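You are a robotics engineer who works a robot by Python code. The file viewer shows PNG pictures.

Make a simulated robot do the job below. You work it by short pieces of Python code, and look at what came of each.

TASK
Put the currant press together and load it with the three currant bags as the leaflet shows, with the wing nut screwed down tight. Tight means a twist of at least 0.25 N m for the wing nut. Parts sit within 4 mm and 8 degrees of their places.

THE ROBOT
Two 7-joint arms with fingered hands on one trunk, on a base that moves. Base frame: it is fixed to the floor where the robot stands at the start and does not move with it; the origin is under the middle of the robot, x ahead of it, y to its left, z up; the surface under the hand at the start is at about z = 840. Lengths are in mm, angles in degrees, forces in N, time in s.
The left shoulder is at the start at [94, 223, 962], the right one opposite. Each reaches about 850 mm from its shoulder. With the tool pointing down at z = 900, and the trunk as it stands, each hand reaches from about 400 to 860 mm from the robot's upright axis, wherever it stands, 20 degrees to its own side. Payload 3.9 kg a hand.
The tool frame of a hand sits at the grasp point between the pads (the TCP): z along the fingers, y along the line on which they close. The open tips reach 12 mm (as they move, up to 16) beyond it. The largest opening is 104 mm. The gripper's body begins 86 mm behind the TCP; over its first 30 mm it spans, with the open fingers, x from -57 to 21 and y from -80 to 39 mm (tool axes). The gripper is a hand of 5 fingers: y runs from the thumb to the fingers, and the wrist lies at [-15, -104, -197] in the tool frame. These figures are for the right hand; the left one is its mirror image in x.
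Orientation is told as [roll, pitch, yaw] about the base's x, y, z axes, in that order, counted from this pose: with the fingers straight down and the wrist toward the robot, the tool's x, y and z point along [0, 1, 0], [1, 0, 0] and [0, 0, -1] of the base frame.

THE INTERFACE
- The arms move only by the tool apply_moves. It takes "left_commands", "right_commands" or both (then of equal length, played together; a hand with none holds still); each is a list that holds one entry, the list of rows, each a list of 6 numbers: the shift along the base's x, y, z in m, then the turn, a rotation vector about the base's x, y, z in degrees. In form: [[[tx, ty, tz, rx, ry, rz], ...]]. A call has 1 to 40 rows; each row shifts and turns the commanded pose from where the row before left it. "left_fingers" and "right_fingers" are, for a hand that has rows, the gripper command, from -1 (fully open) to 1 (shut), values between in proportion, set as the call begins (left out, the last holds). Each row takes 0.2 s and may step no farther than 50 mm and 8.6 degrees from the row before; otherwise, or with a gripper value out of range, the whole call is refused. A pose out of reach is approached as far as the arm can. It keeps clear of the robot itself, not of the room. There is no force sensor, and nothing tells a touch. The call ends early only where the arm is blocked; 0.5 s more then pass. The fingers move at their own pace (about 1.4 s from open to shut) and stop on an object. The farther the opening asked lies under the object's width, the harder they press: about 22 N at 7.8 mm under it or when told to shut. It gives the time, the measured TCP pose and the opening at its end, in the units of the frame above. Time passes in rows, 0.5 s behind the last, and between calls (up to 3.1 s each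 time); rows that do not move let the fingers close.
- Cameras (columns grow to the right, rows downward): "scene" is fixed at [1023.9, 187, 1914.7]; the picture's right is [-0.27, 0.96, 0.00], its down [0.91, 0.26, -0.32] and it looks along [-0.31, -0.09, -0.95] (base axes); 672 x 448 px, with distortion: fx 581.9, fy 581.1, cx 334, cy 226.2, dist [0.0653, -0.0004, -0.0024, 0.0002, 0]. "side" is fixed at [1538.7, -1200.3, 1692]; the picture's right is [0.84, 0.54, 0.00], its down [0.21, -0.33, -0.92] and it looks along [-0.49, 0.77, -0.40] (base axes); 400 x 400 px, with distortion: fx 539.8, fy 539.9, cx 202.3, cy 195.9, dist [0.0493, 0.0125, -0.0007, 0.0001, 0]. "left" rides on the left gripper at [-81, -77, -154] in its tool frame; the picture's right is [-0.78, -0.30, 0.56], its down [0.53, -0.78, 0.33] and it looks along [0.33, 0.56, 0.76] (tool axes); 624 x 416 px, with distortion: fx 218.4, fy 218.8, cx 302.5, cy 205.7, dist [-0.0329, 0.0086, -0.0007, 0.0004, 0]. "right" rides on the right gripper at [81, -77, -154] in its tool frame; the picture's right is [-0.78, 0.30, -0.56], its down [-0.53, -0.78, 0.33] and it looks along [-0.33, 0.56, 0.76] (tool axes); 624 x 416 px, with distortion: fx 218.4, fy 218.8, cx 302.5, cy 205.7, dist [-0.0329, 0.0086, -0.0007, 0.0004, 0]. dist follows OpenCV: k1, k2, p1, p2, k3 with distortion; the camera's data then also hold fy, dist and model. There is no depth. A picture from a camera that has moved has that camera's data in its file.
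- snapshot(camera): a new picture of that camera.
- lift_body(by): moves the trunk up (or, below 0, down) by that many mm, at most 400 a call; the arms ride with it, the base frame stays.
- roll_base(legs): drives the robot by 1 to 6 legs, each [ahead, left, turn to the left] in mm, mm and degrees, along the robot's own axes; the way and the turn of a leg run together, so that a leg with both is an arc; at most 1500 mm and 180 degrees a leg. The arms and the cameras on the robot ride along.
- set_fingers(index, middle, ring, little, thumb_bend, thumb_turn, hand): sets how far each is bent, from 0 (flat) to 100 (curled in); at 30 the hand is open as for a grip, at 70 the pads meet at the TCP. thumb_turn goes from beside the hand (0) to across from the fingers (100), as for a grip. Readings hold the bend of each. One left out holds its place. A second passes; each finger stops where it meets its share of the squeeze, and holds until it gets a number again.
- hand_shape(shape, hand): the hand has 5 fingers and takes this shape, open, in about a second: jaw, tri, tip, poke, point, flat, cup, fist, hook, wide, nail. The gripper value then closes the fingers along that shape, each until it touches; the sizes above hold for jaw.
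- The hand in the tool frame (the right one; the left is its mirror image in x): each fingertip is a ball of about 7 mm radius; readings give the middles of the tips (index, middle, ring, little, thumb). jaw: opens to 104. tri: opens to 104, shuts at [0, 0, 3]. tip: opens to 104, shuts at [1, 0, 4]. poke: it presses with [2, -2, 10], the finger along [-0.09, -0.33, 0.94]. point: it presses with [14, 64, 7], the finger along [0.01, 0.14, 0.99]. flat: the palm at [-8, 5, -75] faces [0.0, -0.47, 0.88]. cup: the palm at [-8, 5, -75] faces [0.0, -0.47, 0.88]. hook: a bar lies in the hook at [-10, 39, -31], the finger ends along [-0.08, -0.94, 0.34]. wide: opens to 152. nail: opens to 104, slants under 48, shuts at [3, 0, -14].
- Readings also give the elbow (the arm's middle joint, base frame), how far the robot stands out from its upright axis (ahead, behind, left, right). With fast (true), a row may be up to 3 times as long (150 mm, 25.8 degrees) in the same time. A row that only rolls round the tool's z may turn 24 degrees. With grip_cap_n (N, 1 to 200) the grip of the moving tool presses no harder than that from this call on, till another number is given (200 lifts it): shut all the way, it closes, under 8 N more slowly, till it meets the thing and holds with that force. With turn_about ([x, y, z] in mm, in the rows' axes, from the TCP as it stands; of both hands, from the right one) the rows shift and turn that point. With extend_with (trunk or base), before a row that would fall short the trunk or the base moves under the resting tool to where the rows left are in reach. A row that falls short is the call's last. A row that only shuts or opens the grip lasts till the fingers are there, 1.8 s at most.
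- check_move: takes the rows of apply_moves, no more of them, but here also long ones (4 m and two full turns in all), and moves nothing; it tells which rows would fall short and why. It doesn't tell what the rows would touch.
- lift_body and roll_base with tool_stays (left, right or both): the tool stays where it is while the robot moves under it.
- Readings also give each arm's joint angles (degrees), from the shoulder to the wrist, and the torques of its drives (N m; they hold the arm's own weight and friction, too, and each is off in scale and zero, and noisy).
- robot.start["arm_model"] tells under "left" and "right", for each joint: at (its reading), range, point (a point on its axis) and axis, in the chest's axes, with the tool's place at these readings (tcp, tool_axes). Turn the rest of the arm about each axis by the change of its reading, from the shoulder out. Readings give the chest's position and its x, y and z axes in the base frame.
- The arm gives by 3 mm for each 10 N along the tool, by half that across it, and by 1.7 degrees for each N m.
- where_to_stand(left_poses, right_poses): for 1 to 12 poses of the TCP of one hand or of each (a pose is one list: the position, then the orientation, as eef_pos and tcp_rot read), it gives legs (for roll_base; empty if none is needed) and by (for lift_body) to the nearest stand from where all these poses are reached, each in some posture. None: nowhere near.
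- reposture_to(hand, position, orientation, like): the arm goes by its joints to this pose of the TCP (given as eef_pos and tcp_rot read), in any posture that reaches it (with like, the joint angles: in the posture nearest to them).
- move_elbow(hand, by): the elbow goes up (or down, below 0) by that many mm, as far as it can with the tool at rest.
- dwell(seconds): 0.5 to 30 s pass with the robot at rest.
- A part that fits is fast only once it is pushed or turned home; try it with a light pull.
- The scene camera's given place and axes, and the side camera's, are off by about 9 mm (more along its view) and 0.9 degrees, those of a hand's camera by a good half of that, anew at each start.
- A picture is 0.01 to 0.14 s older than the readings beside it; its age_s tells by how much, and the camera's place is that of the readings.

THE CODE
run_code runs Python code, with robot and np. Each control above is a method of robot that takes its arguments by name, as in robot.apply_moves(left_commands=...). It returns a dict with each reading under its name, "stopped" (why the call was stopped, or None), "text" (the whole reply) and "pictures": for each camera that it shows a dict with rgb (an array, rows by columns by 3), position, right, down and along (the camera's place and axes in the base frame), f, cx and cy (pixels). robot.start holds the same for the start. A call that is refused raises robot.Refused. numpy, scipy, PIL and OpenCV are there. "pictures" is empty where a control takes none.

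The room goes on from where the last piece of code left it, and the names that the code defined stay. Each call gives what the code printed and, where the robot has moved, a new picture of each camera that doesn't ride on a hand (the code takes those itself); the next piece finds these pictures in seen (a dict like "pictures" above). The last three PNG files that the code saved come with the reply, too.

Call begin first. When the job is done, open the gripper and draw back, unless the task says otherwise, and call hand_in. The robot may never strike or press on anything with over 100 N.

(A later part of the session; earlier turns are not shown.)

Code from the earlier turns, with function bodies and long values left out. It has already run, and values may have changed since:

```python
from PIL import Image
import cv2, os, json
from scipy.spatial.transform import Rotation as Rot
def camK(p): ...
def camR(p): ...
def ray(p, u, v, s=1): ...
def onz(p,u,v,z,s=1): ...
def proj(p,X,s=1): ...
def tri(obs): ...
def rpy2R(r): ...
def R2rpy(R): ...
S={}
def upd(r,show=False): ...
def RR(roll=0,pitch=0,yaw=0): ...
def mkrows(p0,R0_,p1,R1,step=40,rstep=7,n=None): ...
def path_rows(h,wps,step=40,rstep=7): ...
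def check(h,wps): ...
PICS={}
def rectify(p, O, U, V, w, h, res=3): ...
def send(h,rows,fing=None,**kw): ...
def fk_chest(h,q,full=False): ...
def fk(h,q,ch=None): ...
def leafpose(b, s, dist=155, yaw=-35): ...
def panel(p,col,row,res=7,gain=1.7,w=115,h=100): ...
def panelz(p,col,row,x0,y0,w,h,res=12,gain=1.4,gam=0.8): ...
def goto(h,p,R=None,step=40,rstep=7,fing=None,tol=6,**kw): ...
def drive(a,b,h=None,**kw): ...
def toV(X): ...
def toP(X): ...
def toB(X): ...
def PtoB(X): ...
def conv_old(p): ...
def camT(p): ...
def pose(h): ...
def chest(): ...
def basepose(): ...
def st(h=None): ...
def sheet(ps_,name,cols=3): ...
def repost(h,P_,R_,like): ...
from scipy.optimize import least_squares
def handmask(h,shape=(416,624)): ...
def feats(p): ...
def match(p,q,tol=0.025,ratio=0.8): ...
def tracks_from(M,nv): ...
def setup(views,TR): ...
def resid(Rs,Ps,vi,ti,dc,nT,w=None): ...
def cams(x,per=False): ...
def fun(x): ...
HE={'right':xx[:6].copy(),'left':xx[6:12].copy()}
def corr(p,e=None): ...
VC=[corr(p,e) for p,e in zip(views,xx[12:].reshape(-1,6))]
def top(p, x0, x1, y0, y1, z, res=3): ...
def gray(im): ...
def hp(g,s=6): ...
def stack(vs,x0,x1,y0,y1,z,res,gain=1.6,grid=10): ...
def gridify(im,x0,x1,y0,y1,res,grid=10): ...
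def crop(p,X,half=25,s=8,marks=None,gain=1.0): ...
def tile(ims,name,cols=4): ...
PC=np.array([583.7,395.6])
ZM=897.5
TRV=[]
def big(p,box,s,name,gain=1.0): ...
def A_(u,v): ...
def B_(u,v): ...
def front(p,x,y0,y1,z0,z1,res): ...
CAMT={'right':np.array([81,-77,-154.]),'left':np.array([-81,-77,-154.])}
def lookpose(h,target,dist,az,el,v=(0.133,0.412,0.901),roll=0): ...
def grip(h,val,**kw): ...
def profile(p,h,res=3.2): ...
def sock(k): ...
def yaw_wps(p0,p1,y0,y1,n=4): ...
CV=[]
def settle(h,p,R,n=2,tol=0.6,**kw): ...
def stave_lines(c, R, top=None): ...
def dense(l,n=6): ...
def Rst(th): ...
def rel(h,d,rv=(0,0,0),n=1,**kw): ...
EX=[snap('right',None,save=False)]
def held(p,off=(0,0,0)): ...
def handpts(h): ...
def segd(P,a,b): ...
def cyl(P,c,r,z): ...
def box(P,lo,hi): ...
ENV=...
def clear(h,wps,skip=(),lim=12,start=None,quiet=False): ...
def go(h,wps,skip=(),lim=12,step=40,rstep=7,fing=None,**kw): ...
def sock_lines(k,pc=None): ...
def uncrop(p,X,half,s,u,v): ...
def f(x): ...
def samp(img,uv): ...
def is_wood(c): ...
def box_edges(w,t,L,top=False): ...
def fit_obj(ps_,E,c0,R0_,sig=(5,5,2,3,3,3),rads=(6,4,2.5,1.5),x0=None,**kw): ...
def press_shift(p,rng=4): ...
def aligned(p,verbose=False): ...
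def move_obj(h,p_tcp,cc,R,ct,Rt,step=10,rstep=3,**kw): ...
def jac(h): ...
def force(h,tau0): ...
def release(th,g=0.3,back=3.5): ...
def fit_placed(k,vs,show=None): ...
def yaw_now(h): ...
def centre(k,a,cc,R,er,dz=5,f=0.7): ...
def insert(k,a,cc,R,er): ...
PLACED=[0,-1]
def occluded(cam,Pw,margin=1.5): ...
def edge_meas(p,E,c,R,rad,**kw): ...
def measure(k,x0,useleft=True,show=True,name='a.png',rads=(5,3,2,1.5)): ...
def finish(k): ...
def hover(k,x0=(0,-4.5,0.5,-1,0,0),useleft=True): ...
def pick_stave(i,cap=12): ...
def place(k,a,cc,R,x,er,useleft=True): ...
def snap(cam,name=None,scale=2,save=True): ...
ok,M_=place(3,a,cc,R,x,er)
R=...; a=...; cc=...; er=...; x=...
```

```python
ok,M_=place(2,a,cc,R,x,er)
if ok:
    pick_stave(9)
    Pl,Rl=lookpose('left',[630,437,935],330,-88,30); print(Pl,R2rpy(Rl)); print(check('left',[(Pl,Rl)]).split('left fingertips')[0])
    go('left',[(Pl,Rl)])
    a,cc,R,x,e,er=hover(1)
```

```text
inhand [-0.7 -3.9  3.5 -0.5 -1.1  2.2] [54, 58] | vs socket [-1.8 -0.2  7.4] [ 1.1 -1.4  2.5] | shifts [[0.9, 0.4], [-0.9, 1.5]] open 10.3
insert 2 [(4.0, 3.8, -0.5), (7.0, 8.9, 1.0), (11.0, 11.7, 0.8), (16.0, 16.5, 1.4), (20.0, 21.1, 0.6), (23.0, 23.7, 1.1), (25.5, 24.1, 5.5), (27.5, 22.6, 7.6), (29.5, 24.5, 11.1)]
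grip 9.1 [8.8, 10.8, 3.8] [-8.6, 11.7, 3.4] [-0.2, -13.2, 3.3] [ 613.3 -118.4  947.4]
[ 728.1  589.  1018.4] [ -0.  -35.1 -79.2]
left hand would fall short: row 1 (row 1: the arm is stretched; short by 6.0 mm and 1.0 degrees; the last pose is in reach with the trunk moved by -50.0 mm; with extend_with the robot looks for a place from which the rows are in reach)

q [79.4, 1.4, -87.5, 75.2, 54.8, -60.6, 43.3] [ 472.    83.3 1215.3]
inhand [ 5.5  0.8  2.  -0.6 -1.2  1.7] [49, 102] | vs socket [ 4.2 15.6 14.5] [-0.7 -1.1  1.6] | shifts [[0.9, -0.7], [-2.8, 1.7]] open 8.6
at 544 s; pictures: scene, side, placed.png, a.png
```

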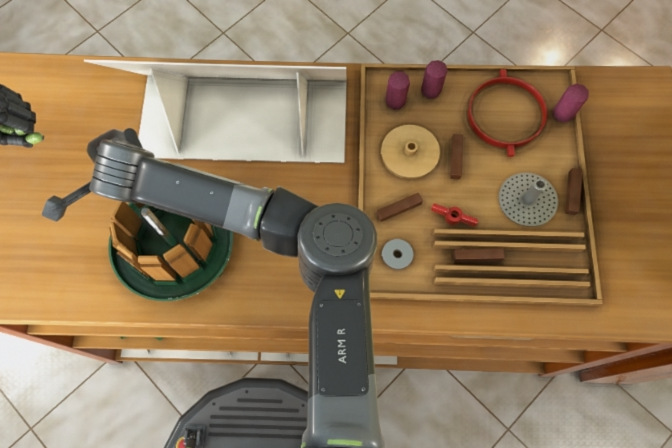

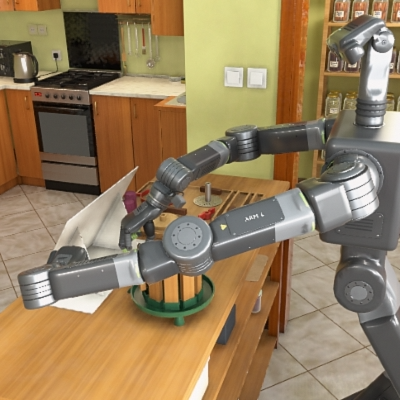

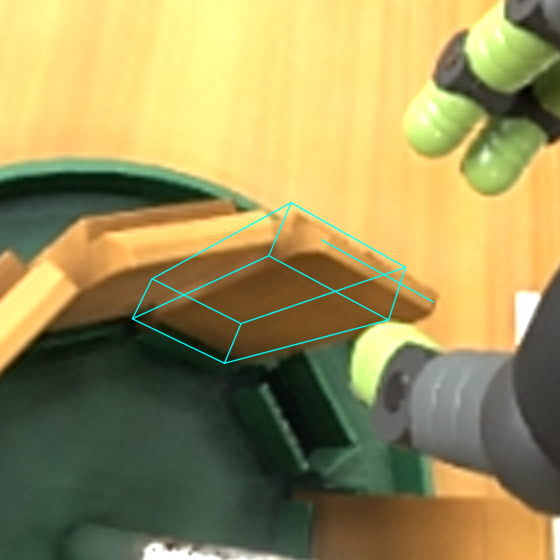

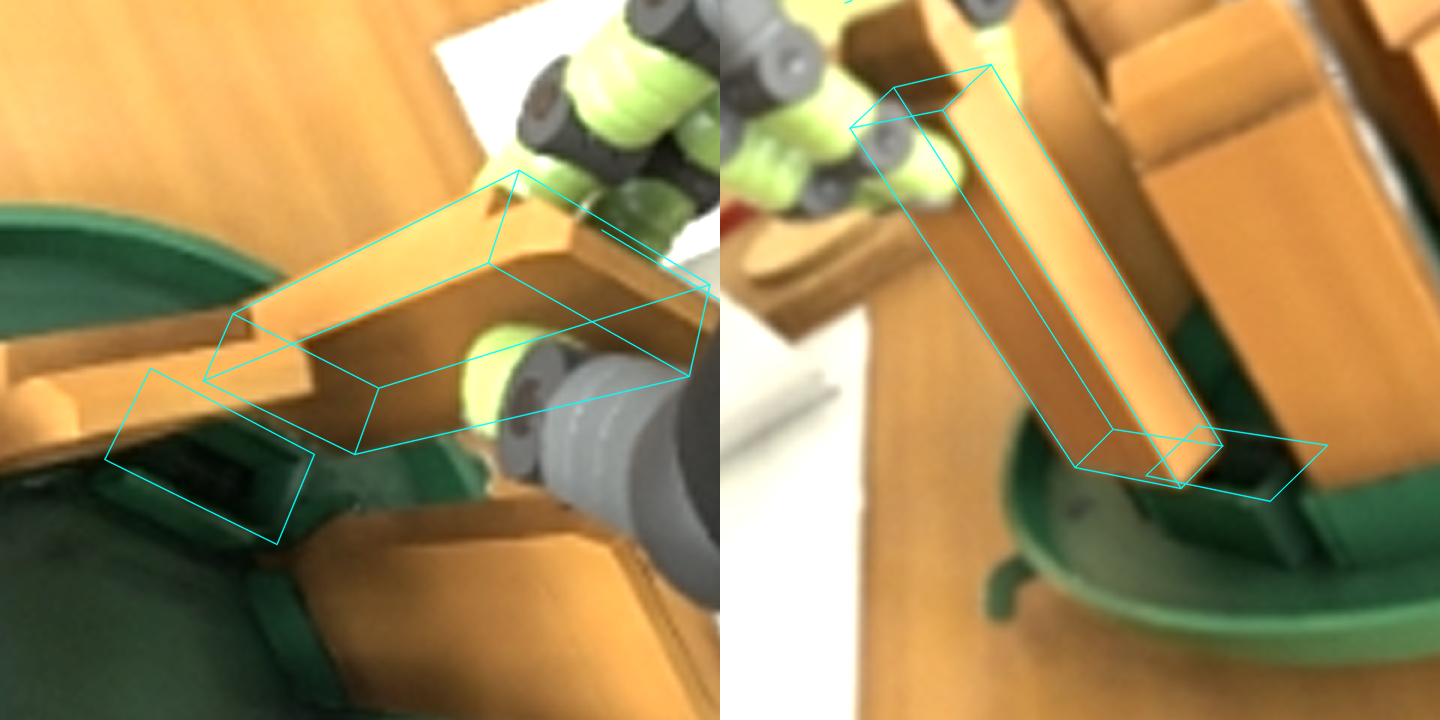

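```python
def isgreen(c): return (c[...,1]>1.2*c[...,0])&(c[...,2]>0.55*c[...,1])&(c[...,1]>c[...,2])
def rim_pts(p,c0,r0=113,z=889,w=6):
    img=p['rgb'].astype(float); out=[]
    for t in np.radians(np.arange(0,360,3)):
        d=np.array([np.cos(t),np.sin(t),0]); X=np.array([*c0,z])+r0*d
        if (X-p['position'])@d<15 or (X-p['position'])@p['along']<40: continue   # only where the top edge is the silhouette
        rs=np.arange(-w-3,w+3.01,0.25); uv=proj(p,X+rs[:,None]*d)
        if uv.min()<2 or uv[:,0].max()>621 or uv[:,1].max()>413: continue
        pr_=samp(img,uv); f=pr_[:,0]
        if not(is_wood(pr_[-6:]).all() and isgreen(pr_[:10]).all()): continue
        lo=np.sort(f[:len(f)//2])[len(f)//4]; hi=f[-6:].mean(); half=0.5*(lo+hi)
        j=np.where(f<half)[0].max()
        if j>=len(f)-1: continue
        out.append((t,r0+rs[j]+0.25*(half-f[j])/(f[j+1]-f[j])))
    return np.array(out)
for i in(0,2,3,4,5,6,9,11,12,16):
    o=rim_pts(VC[i],PC)
    s=least_squares(lambda x:x[0]*np.cos(o[:,0])+x[1]*np.sin(o[:,0])+x[2]-o[:,1],[0,0,113],loss='soft_l1',f_scale=0.3); print(i,len(o),s.x,round(s.fun.std(),2))
p=snap('right',None,save=False); o=rim_pts(p,PC); print(np.round(np.degrees(o[:,0])).tolist(),np.round(o[:,1],1).tolist())
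p=snap('left',None,save=False); o=rim_pts(p,PC); print(o)
```

```text
0 61 [  0.3   0.2 112. ] 0.61
2 46 [  0.4   0.3 111.7] 0.81
3 54 [  0.5   0.2 111.6] 0.71
4 52 [  1.1   0.2 111.2] 0.22
5 57 [ -0.2  -0.  112.1] 0.26
6 53 [ -0.1  -0.  112. ] 0.21
9 84 [ -0.    0.  112.2] 0.34
11 74 [  0.2   0.1 111.9] 0.56
12 86 [  0.3  -0.1 112. ] 0.64
16 75 [  0.   -0.2 112.2] 0.48
[42.0, 45.0, 48.0, 51.0, 54.0, 57.0, 60.0, 63.0, 66.0, 69.0, 72.0] [111.9, 111.9, 111.9, 111.7, 111.8, 111.7, 111.8, 111.8, 111.8, 111.7, 111.6]
[[  0.  111.9]
 [  0.1 112. ]
 [  0.1 112. ]
 [  0.2 111.9]]
at 544 s; pictures: none, as the robot has not moved
```

```python
_al0=aligned
def aligned(p): return p if p['hand']=='left' else _al0(p)
a,cc,R,x,e,er=measure(1,x,show=False)
c,th=sock(1); o=6*np.array([np.cos(np.radians(th)),np.sin(np.radians(th))])
move_obj('right',a['tcp'][0],cc,R,[*(c+o),ZM+10],Rst(th)); rel('right',[0,0,0])
a,cc,R,x,e,er=measure(1,x,show=False,rads=(2.5,1.5,1.2))
centre(1,a,cc,R,er,dz=6)
a,cc,R,x,e,er=measure(1,x,rads=(2.5,1.5,1.2))
```

```text
no press match
inhand [ 2.6 -1.2  1.2 -0.2 -0.6  2.1] [48, 101] | vs socket [ 2.3 13.8 13.7] [-0.3 -0.5  2. ] | shifts [[9, 9], [9, 9]] open 8.6
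inhand [ 1.5 -1.8 -0.6 -0.4 -0.7  2. ] [40, 101] | vs socket [ 0.1  6.2 10.2] [-0.1  0.1  0.3] | shifts [[0.7, 2.3], [9, 9]] open 8.6
inhand [-2.2  0.7  1.9  0.4  0.3  2.2] [27, 71] | vs socket [-3.4  1.3  8.8] [0.5 0.9 0.3] | shifts [[-0.3, 0.8], [9, 9]] open 8.6
at 546 s; pictures: scene, side, a.png
```

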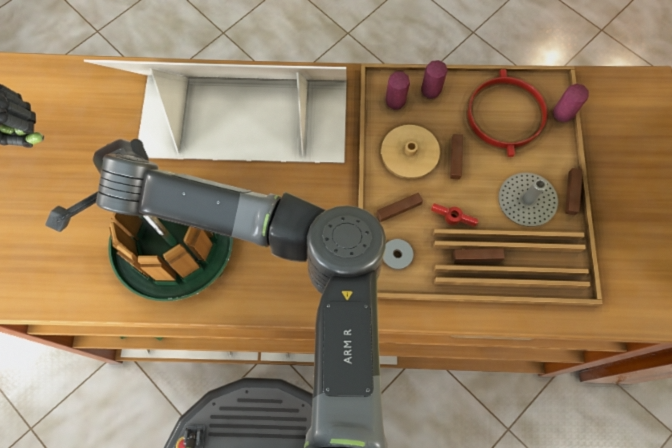

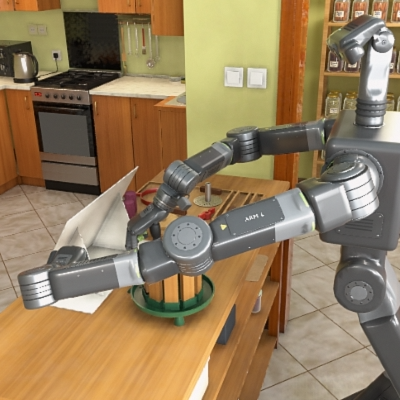

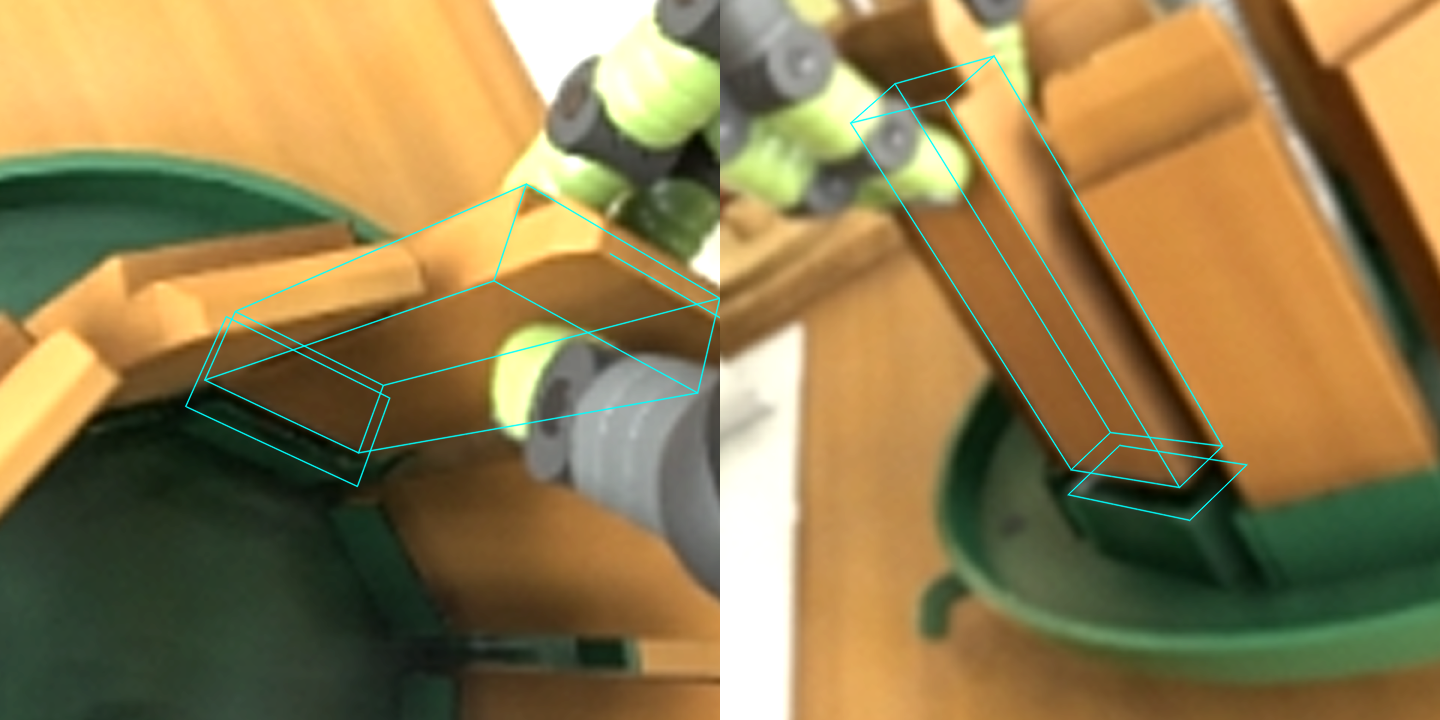

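```python
for p in [a]+CV+EX[:5]:
    print(p['tcp'][1].T@(p['position']-p['tcp'][0]),end=' ')
p=snap('right',None,save=False); pl_=snap('left',None,save=False)
def gam(im,g=0.55): return (255*(im/255.)**g).astype(np.uint8)
tile([gam(crop(p,[*c,900],half=35,s=11)),gam(crop(p,[*c,900],half=35,s=11,marks=sock_lines(1))),gam(crop(pl_,[*c,900],half=35,s=11)),gam(crop(pl_,[*c,900],half=35,s=11,marks=sock_lines(1)))],'a.png',2)
o=rim_pts(p,PC); print(np.round(np.degrees(o[:,0])).tolist(),np.round(o[:,1],1).tolist())
```

```text
[  82.1  -71.8 -147.5] [  81.1  -75.6 -146.5] [  79.2  -74.2 -145.5] [  82.9  -73.6 -147.7] [  79.5  -73.6 -148.1] [  80.3  -74.8 -147.2] [  80.3  -74.8 -147.2] [  80.2  -74.7 -147.3] [  80.3  -74.7 -147.3] [  80.6  -74.  -147.4] [48.0, 51.0, 54.0, 57.0, 60.0, 63.0, 66.0, 69.0, 72.0, 75.0, 78.0, 81.0, 84.0, 105.0, 336.0] [114.2, 114.3, 114.3, 113.9, 114.0, 114.0, 114.1, 114.1, 113.5, 113.7, 113.4, 113.6, 113.5, 112.8, 112.5]
at 546 s; pictures: a.png
```

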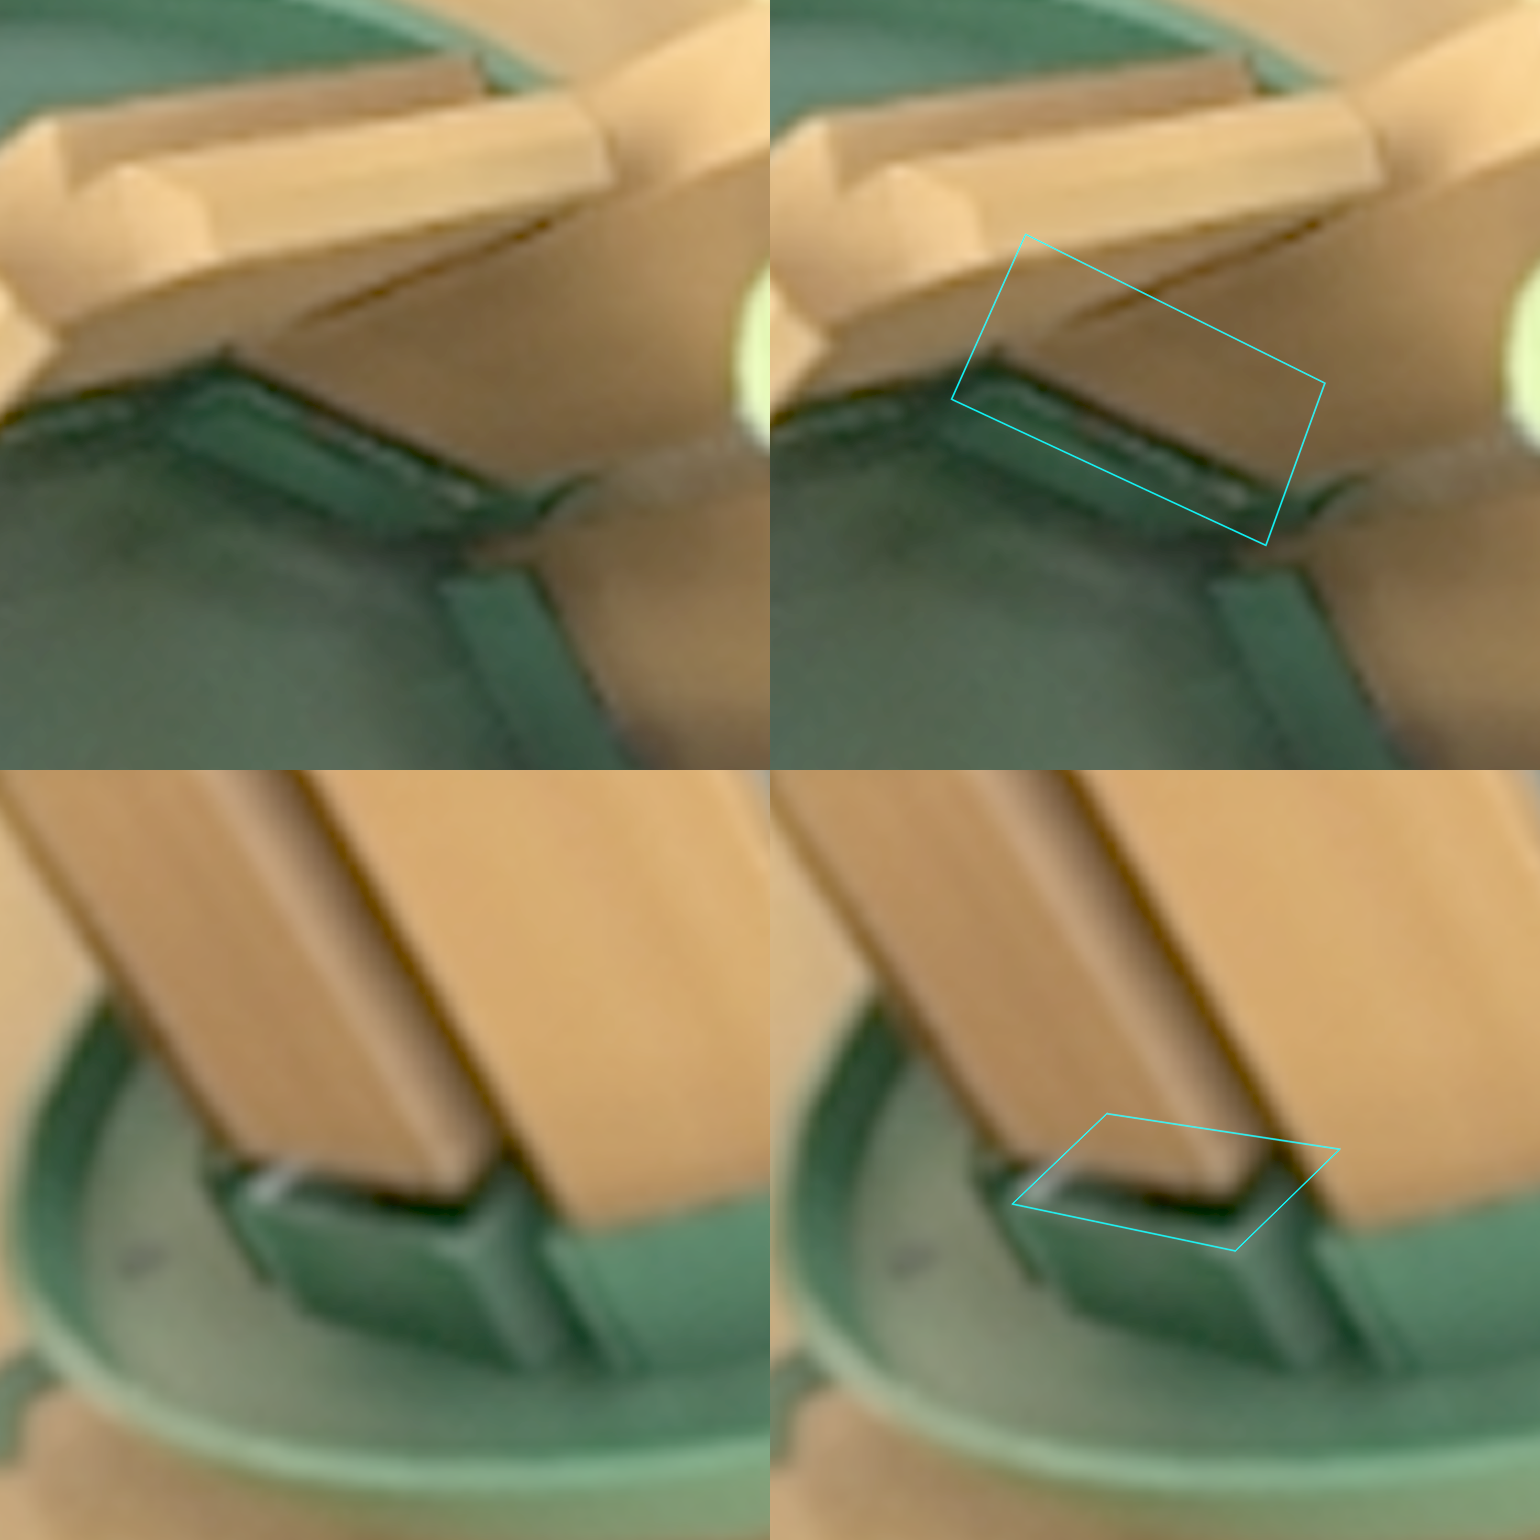

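```python
CAMR={'right':None,'left':None}
def snap(cam,name=None,scale=2,save=True):
    r=robot.snapshot(camera=cam); p=camT(r["pictures"][cam]); p['cam']=cam
    if cam in('left','right'):
        P_,R_=pose(cam); p['hand']=cam
        P2=p['position']-R_@CAMT[cam]; Pm=(P_+P2)/2 if np.linalg.norm(P_-P2)<6 else P2   # two noisy readings: average
        p['position']=Pm+R_@CAMT[cam]; p['tcp']=(Pm,R_)
    if cam in HE: p=corr(p)
    p['base']=basepose()
    if name: PICS[name]=p
    if save:
        im=Image.fromarray(p["rgb"]); im=im.resize((im.width*scale,im.height*scale),Image.LANCZOS); im.save((name or cam)+".png")
    return p
cc2=np.array([*c,ZM])+Rst(th)@np.array([-1.3,-0.5,5.8])
ok=insert(1,a,cc2,Rst(th),np.zeros(3))
if ok:
    finish(1)
    go('right',[(pose('right')[0]+[0,0,90],None),([640,330,1130],RR(0,0,20))],skip=('spindle','basket'))
    q=snap('right','basket',scale=3)
```

```text
insert 1 [(4.0, 2.8, -0.2), (7.0, 6.7, -0.5), (11.0, 10.5, -0.1), (16.0, 15.5, -0.2), (20.0, 20.1, -0.5), (23.0, 22.8, -0.5), (25.5, 23.9, 2.4), (27.5, 24.1, 3.7), (29.5, 23.0, 7.6), (31.5, 24.9, 10.6)]
at 559 s; pictures: scene, side, placed.png, basket.png
```

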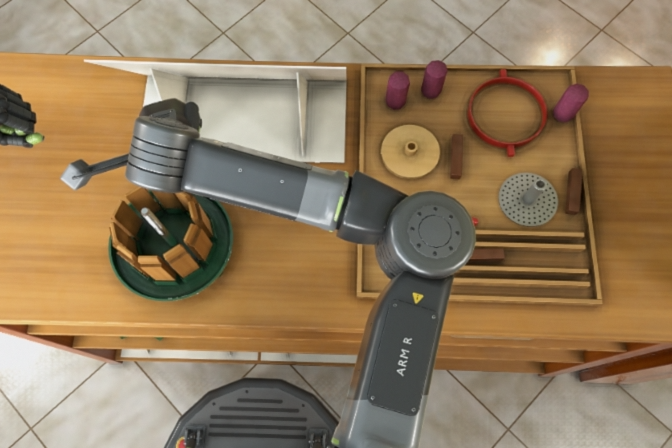

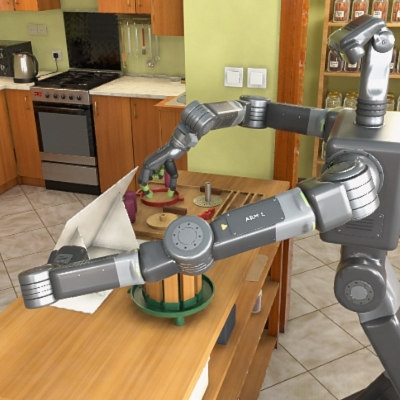

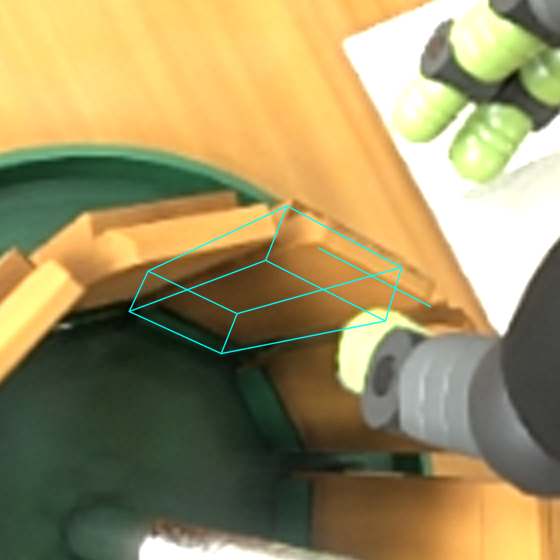

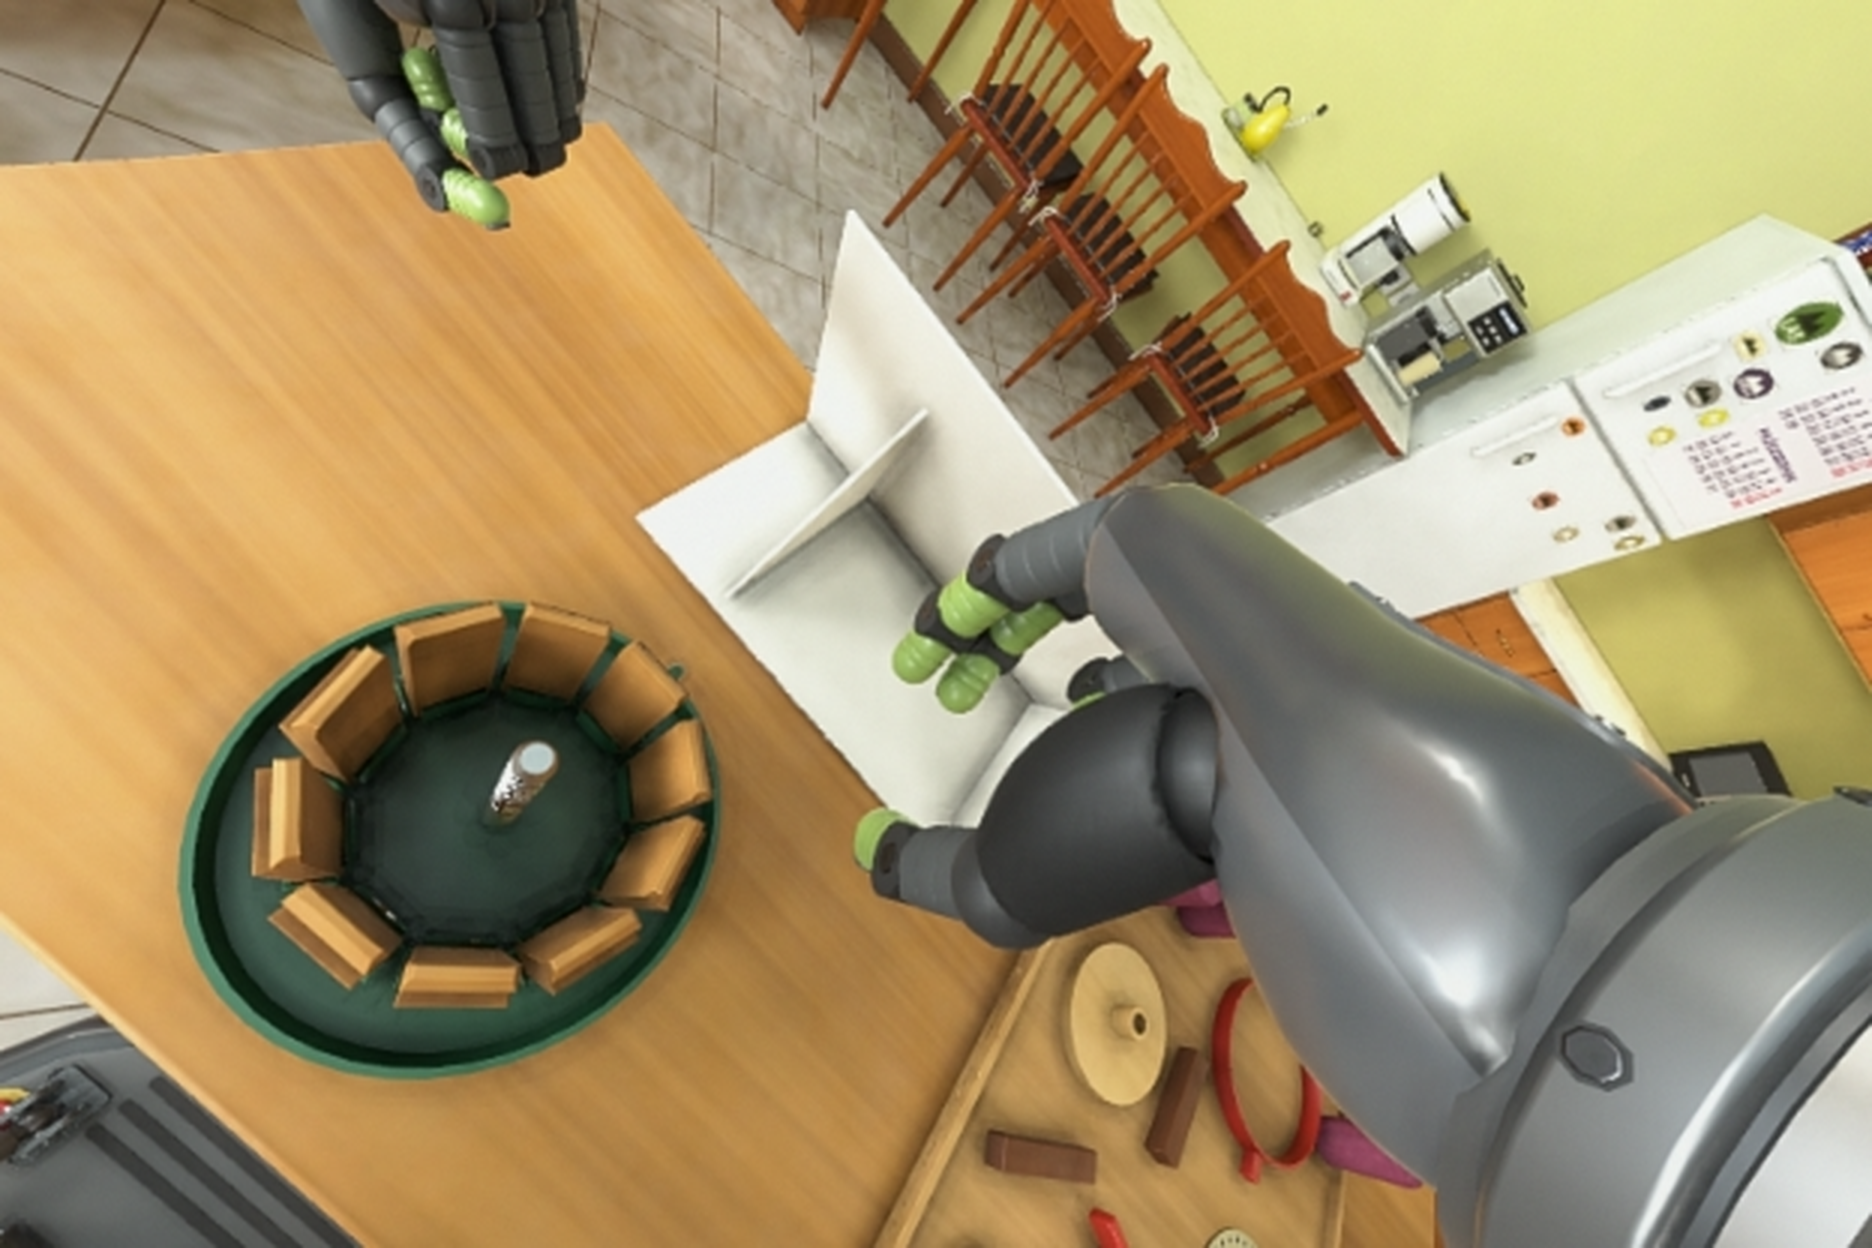

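```python
BV=[q]
go('left',[([600,680,1150],RR(0,-15,-40)),([520,650,1250],RR(0,-10,-10))])
for P_,r_ in [([650,270,1080],(0,0,0)),([700,380,1100],(0,0,60)),([560,240,1090],(0,0,-10))]:
    go('right',[(P_,RR(*r_))]); rel('right',[0,0,0]); BV.append(snap('right',None,save=False))
go('right',[([500,50,1150],RR())])
for P_,r_ in [([600,540,1100],(0,0,-10)),([660,470,1120],(0,0,-50))]:
    go('left',[(P_,RR(*r_))]); rel('left',[0,0,0]); BV.append(snap('left',None,save=False))
go('left',[([500,560,1250],RR(0,-10,0))])
tile([stack(BV,490,680,300,490,z,4.5,gain=1.2) for z in(1002,981)],'top.png',2)
for k in range(10):
    pl0=list(PLACED); PLACED[:]=[j for j in pl0 if j%10!=k]; fit_placed(k,BV); PLACED[:]=pl0
```

```text
placed 0 [-0.4  0.7 -0.  -1.   0.2  1.5] [52, 28, 43, 40, 37, 50]
placed 1 [-0.7  1.2  0.  -0.3  0.8 -1.2] [51, 50, 35, 30, 27, 32]
placed 2 [ 0.   0.4 -0.  -0.6  0.4  2.8] [51, 48, 37, 43, 6, 27]
placed 3 [ 0.1 -0.2  0.  -0.4  0.2  1.2] [24, 16, 23, 35, 52, 26]
placed 4 [-0.   0.1 -0.  -0.2  0.1 -0.7] [44, 6, 0, 27, 42, 0]
placed 5 [-0.5  0.1  0.  -0.   0.4  1.8] [42, 20, 16, 34, 1, 12]
placed 6 [-0.6  0.4  0.   0.2  0.3  1.8] [52, 42, 21, 52, 28, 10]
placed 7 [ 0.2  0.4 -0.  -0.2 -0.1  0.5] [46, 51, 26, 11, 42, 19]
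placed 8 [-1.   0.9 -0.  -0.5 -0.1 -0.5] [35, 26, 52, 30, 31, 22]
placed 9 [ 0.1  0.7 -0.  -0.5 -0.1  1.6] [36, 42, 26, 24, 14, 26]
at 579 s; pictures: scene, side, top.png
```

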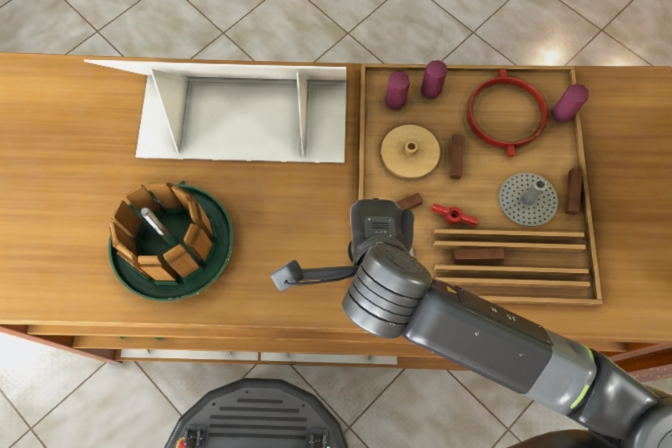

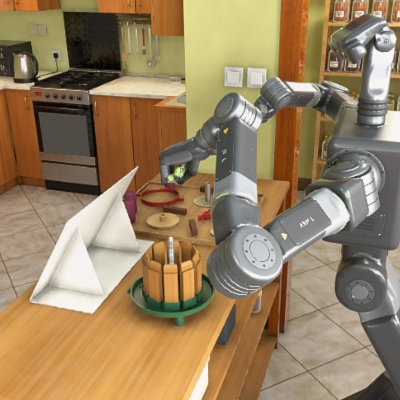

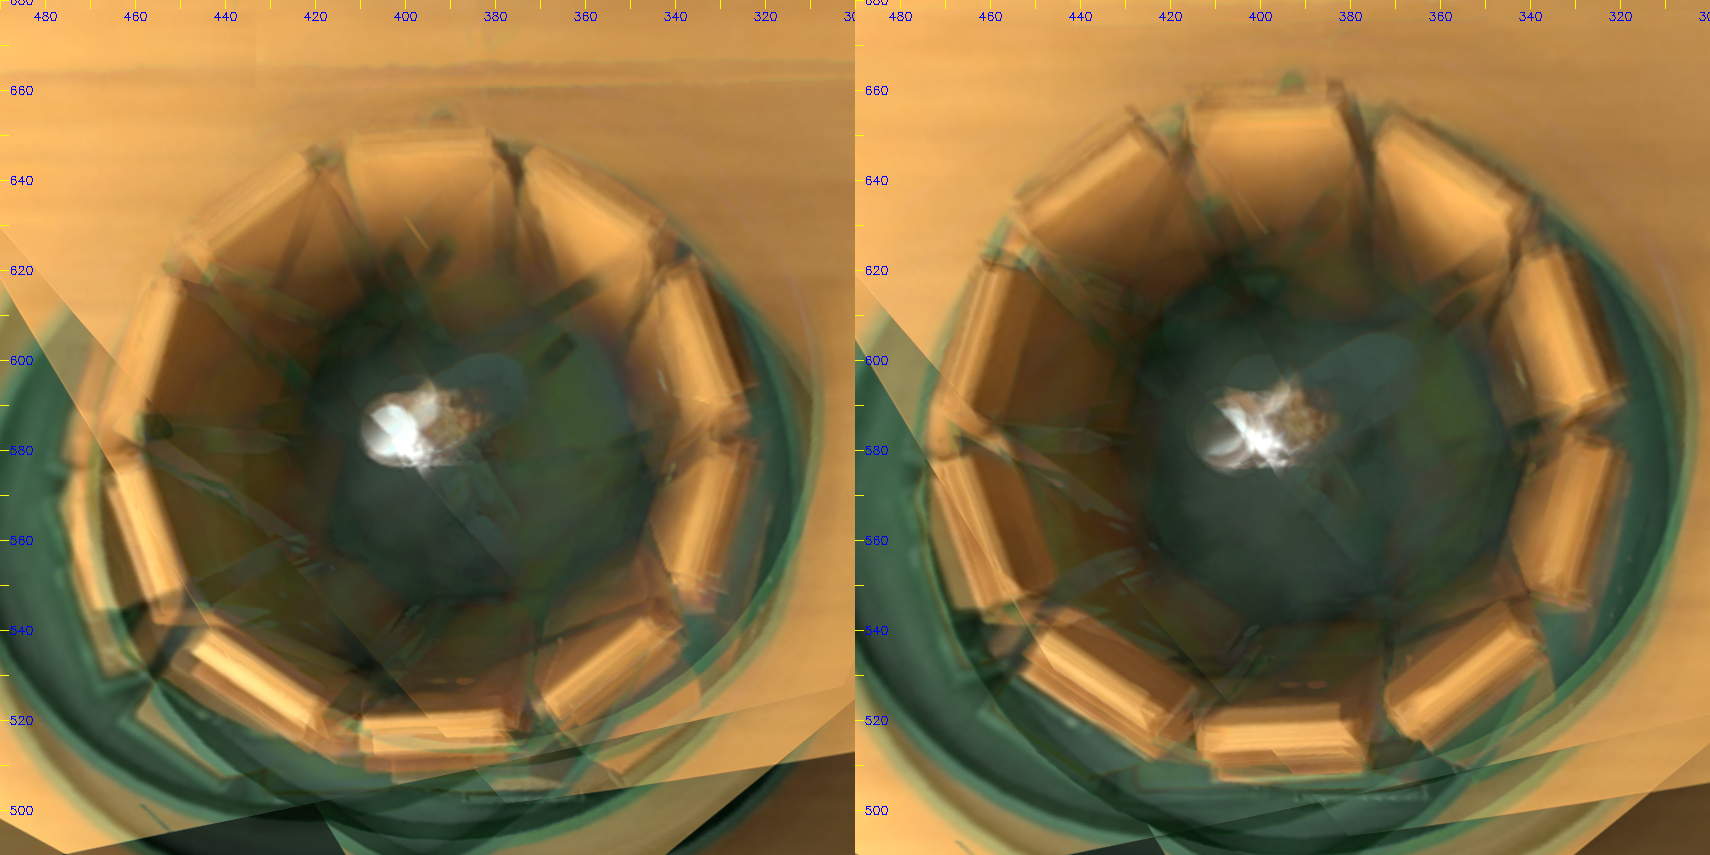

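```python
del ENV['racks']
ENV['tray']=lambda P:box(P,[498,-395,800],[1000,50,866])
drive(170,10,0)
upd(robot.lift_body(by=-60)); st()
HV=[]
for P_,r_ in [([800,-330,1000],(0,-10,0)),([880,-300,1000],(0,-15,-10)),([850,-160,1010],(0,-15,-10)),([860,-360,990],(-10,-15,25)),([760,-380,980],(0,-10,10))]:
    go('right',[(P_,RR(*r_))]); rel('right',[0,0,0]); HV.append(snap('right',None,save=False)); print(toP(S['right_elbow']))
sheet(HV,'sheet.png')
```

```text
base [168.2   6.    0.3]
left pos [ 529.8  275.2 1187.3] rot [  0.2 -10.    0.1] open 96.0 q [71.0, 64.1, -26.6, 138.0, 72.8, -106.7, 56.3] elb [ 330.   519.6 1179.8]
right pos [ 529.1 -237.3 1092.2] rot [ 0.2 -0.1  0. ] open 34.0 q [68.5, 67.2, -45.5, 139.8, 67.8, -96.8, 62.9] elb [ 318.6 -512.3 1170.4]
base [168.2   6.    0.3] trunk [-327.0, 64.0] t 583.3
[ 388.7 -453.3 1117.6]
[ 443.  -391.8 1111.4]
[ 467.1 -336.7 1103.7]
[ 411.  -434.9 1125.6]
[ 335.9 -497.  1133. ]
at 594 s; pictures: scene, side, sheet.png
```

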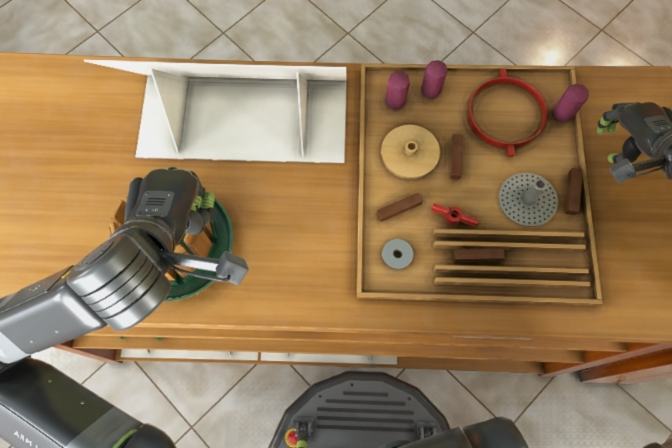

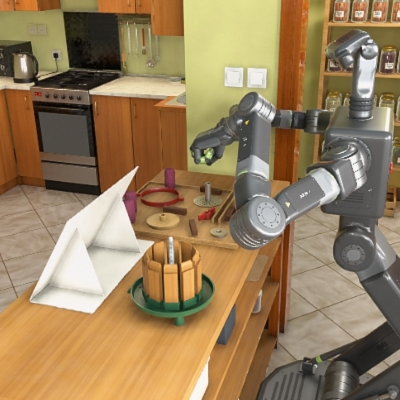

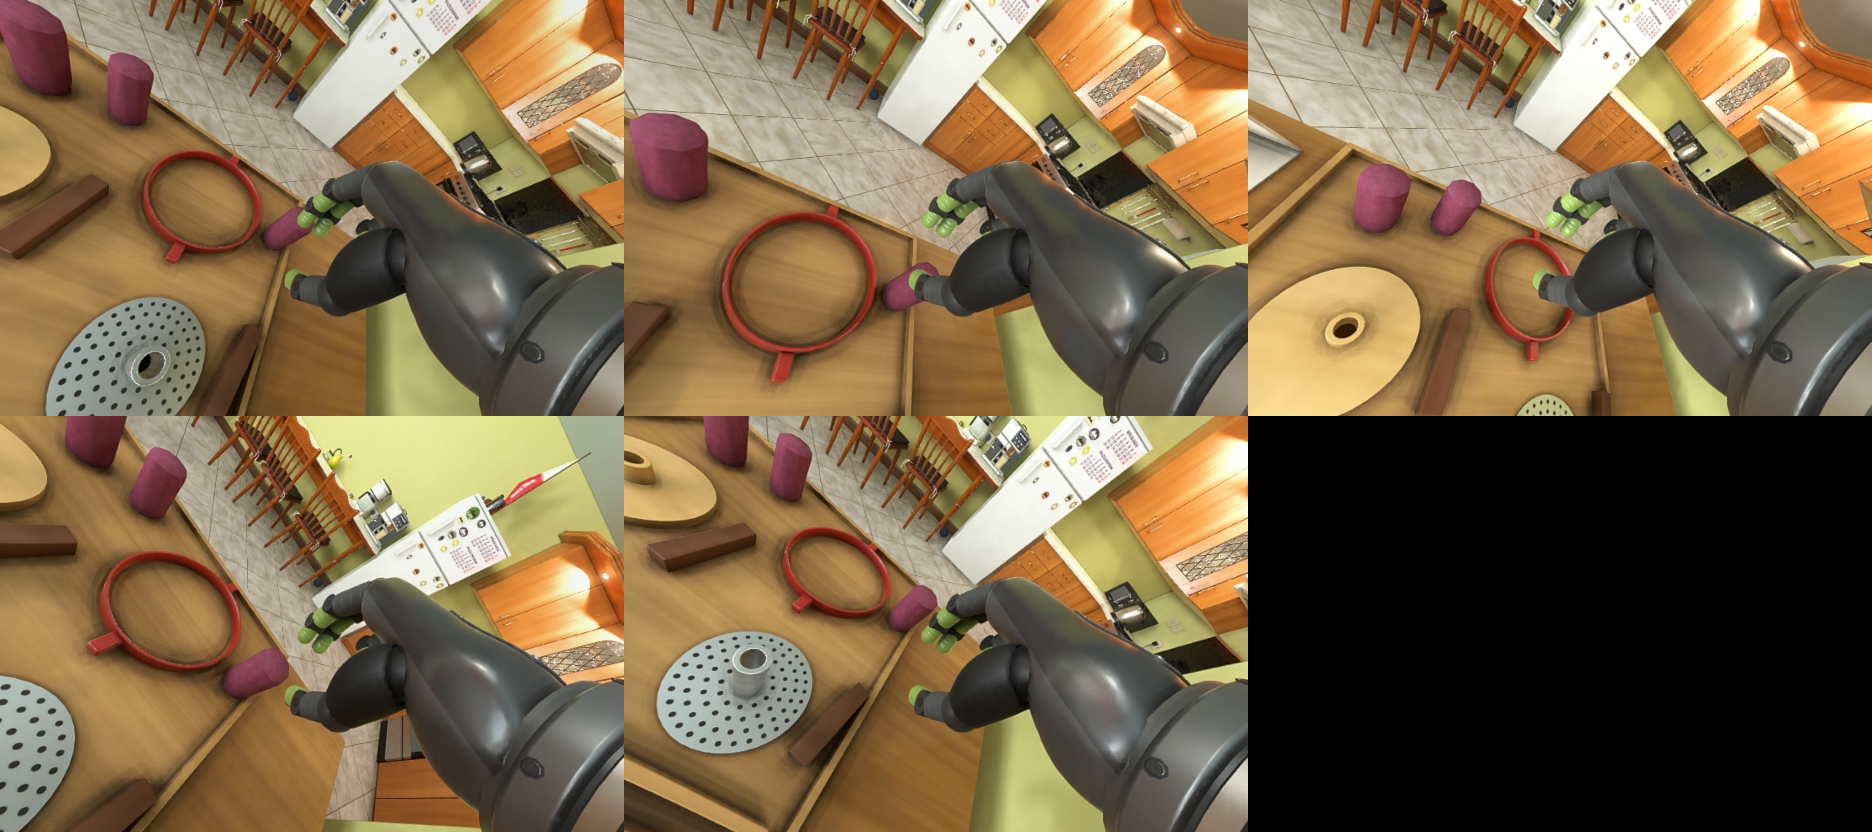

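```python
def pfast(p,X):
    Xc=(X-p['position'])@camR(p).T; z=np.maximum(Xc[...,2],1e-3); x=Xc[...,0]/z; y=Xc[...,1]/z; r2=x*x+y*y
    k1,k2,p1,p2,k3=p['dist']; f=1+k1*r2+k2*r2*r2
    return np.stack([(x*f+2*p1*x*y+p2*(r2+2*x*x))*p['f']+p['cx'],(y*f+p1*(r2+2*y*y)+2*p2*x*y)*p.get('fy',p['f'])+p['cy']],-1)
def render(p,convex,box_,ss=4):
    u0,v0,u1,v1=box_; im=np.zeros(((v1-v0)*ss,(u1-u0)*ss),np.uint8)
    for V in convex:
        q=((pfast(p,V)-[u0,v0]+0.5)*ss-0.5).astype(np.float32); h=cv2.convexHull(q)
        cv2.fillConvexPoly(im,np.round(h*16).astype(np.int32),255,cv2.LINE_AA,4)
    return cv2.GaussianBlur(cv2.resize(im,(u1-u0,v1-v0),interpolation=cv2.INTER_AREA).astype(np.float32)/255,(0,0),0.8)
def redness(p):
    f=p['rgb'].astype(np.float32)+4; return np.clip((0.60-f[...,1]/f[...,0])/0.27,0,1)*np.clip((1.45-f[...,2]/f[...,1])/0.25,0,1)
def boxv(x0,x1,y0,y1,z0,z1): return np.array([[x,y,z] for x in(x0,x1) for y in(y0,y1) for z in(z0,z1)],float)
def ringv(ri,ro,z0,z1,n=40):
    t=np.linspace(0,2*np.pi,n+1); return [np.array([[r*np.cos(a),r*np.sin(a),z] for r in(ri,ro) for a in t[i:i+2] for z in(z0,z1)]) for i in range(n)]
def cylv(r,z0,z1,n=32,r1=None):
    t=np.linspace(0,2*np.pi,n,endpoint=False); return np.array([[rr*np.cos(a),rr*np.sin(a),z] for a in t for rr,z in((r,z0),(r if r1 is None else r1,z1))])
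def xf(parts,c,rv): 
    R=Rot.from_rotvec(np.radians(rv)).as_matrix() if np.ndim(rv)==1 else rv; return [np.array(c)+V@R.T for V in parts]
def silfit(vs,model,x0,sig,maskf,valid=None,pad=10,step=0.3,show=None,camnoise=0.7):
    x0=np.array(x0,float); n=len(x0); B=[];T=[];W=[]
    for p in vs:
        q=pfast(p,np.vstack(model(x0))); b=(int(max(0,q[:,0].min()-pad)),int(max(0,q[:,1].min()-pad)),int(min(p['rgb'].shape[1],q[:,0].max()+pad)),int(min(p['rgb'].shape[0],q[:,1].max()+pad)))
        B.append(b); T.append(cv2.GaussianBlur(maskf(p).astype(np.float32),(0,0),0.6)[b[1]:b[3],b[0]:b[2]]); W.append((valid(p) if valid else np.ones(p['rgb'].shape[:2]))[b[1]:b[3],b[0]:b[2]])
    def res(x,blur):
        m=model(x); out=[]
        for p,b,t,w in zip(vs,B,T,W):
            d=(render(p,m,b)-t)*w
            out.append((cv2.GaussianBlur(d,(0,0),blur) if blur else d).ravel())
        return np.r_[np.concatenate(out),(x-x0)/np.array(sig)*0.5]
    x=x0.copy()
    for blur in(3,3,1.5,1.5,0,0,0):
        r=res(x,blur); J=np.array([(res(x+step*e,blur)-res(x-step*e,blur))/(2*step) for e in np.eye(n)]).T
        x=x-np.linalg.lstsq(J,r,rcond=None)[0]
    if show:
        ims=[]
        for p,b in zip(vs,B):
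            s=max(1,int(520/max(b[2]-b[0],b[3]-b[1]))); im=cv2.resize(p['rgb'][b[1]:b[3],b[0]:b[2]],None,fx=s,fy=s,interpolation=cv2.INTER_CUBIC)
            m=cv2.resize(render(p,model(x),b),None,fx=s,fy=s,interpolation=cv2.INTER_CUBIC)>0.5
            cs,_=cv2.findContours(m.astype(np.uint8),cv2.RETR_LIST,cv2.CHAIN_APPROX_NONE); im=gam(im,0.75).copy(); cv2.drawContours(im,cs,-1,(0,255,255),1)
            o=np.zeros((520,520,3),np.uint8); o[:im.shape[0],:im.shape[1]]=im[:520,:520]; ims.append(o)
        tile(ims,show,min(3,len(ims)))
    return x
def nothand(p):
    f=p['rgb'].astype(float); g=((f.max(2)-f.min(2))<0.22*f.max(2)+4)&(f.max(2)<175)|((f[...,1]>1.05*f[...,0])&(f[...,1]>1.3*f[...,2]))
    return 1-cv2.dilate(g.astype(np.uint8),np.ones((3,3)))
def hoop_parts(ri,ro,h,L,w,z0,z1): return ringv(ri,ro,0,h)+[boxv(ro-1,L,-w/2,w/2,z0,z1),boxv(-L,-ro+1,-w/2,w/2,z0,z1)]
xh=silfit([HV[i] for i in(0,1,3,4)]+[TRV[2],TRV[4]],lambda x:xf(hoop_parts(*x[4:]),x[:3],[0,0,x[3]]),[900,-243,847,2,73,77,16,98,12,2,14],[10,10,3,5,3,3,6,6,4,4,4],redness,show='a.png'); print(xh)
```

```text
[ 890.3 -242.8  849.5    2.2   75.7   74.2   15.5   95.7    9.5    2.7   12.9]
at 594 s; pictures: a.png
```

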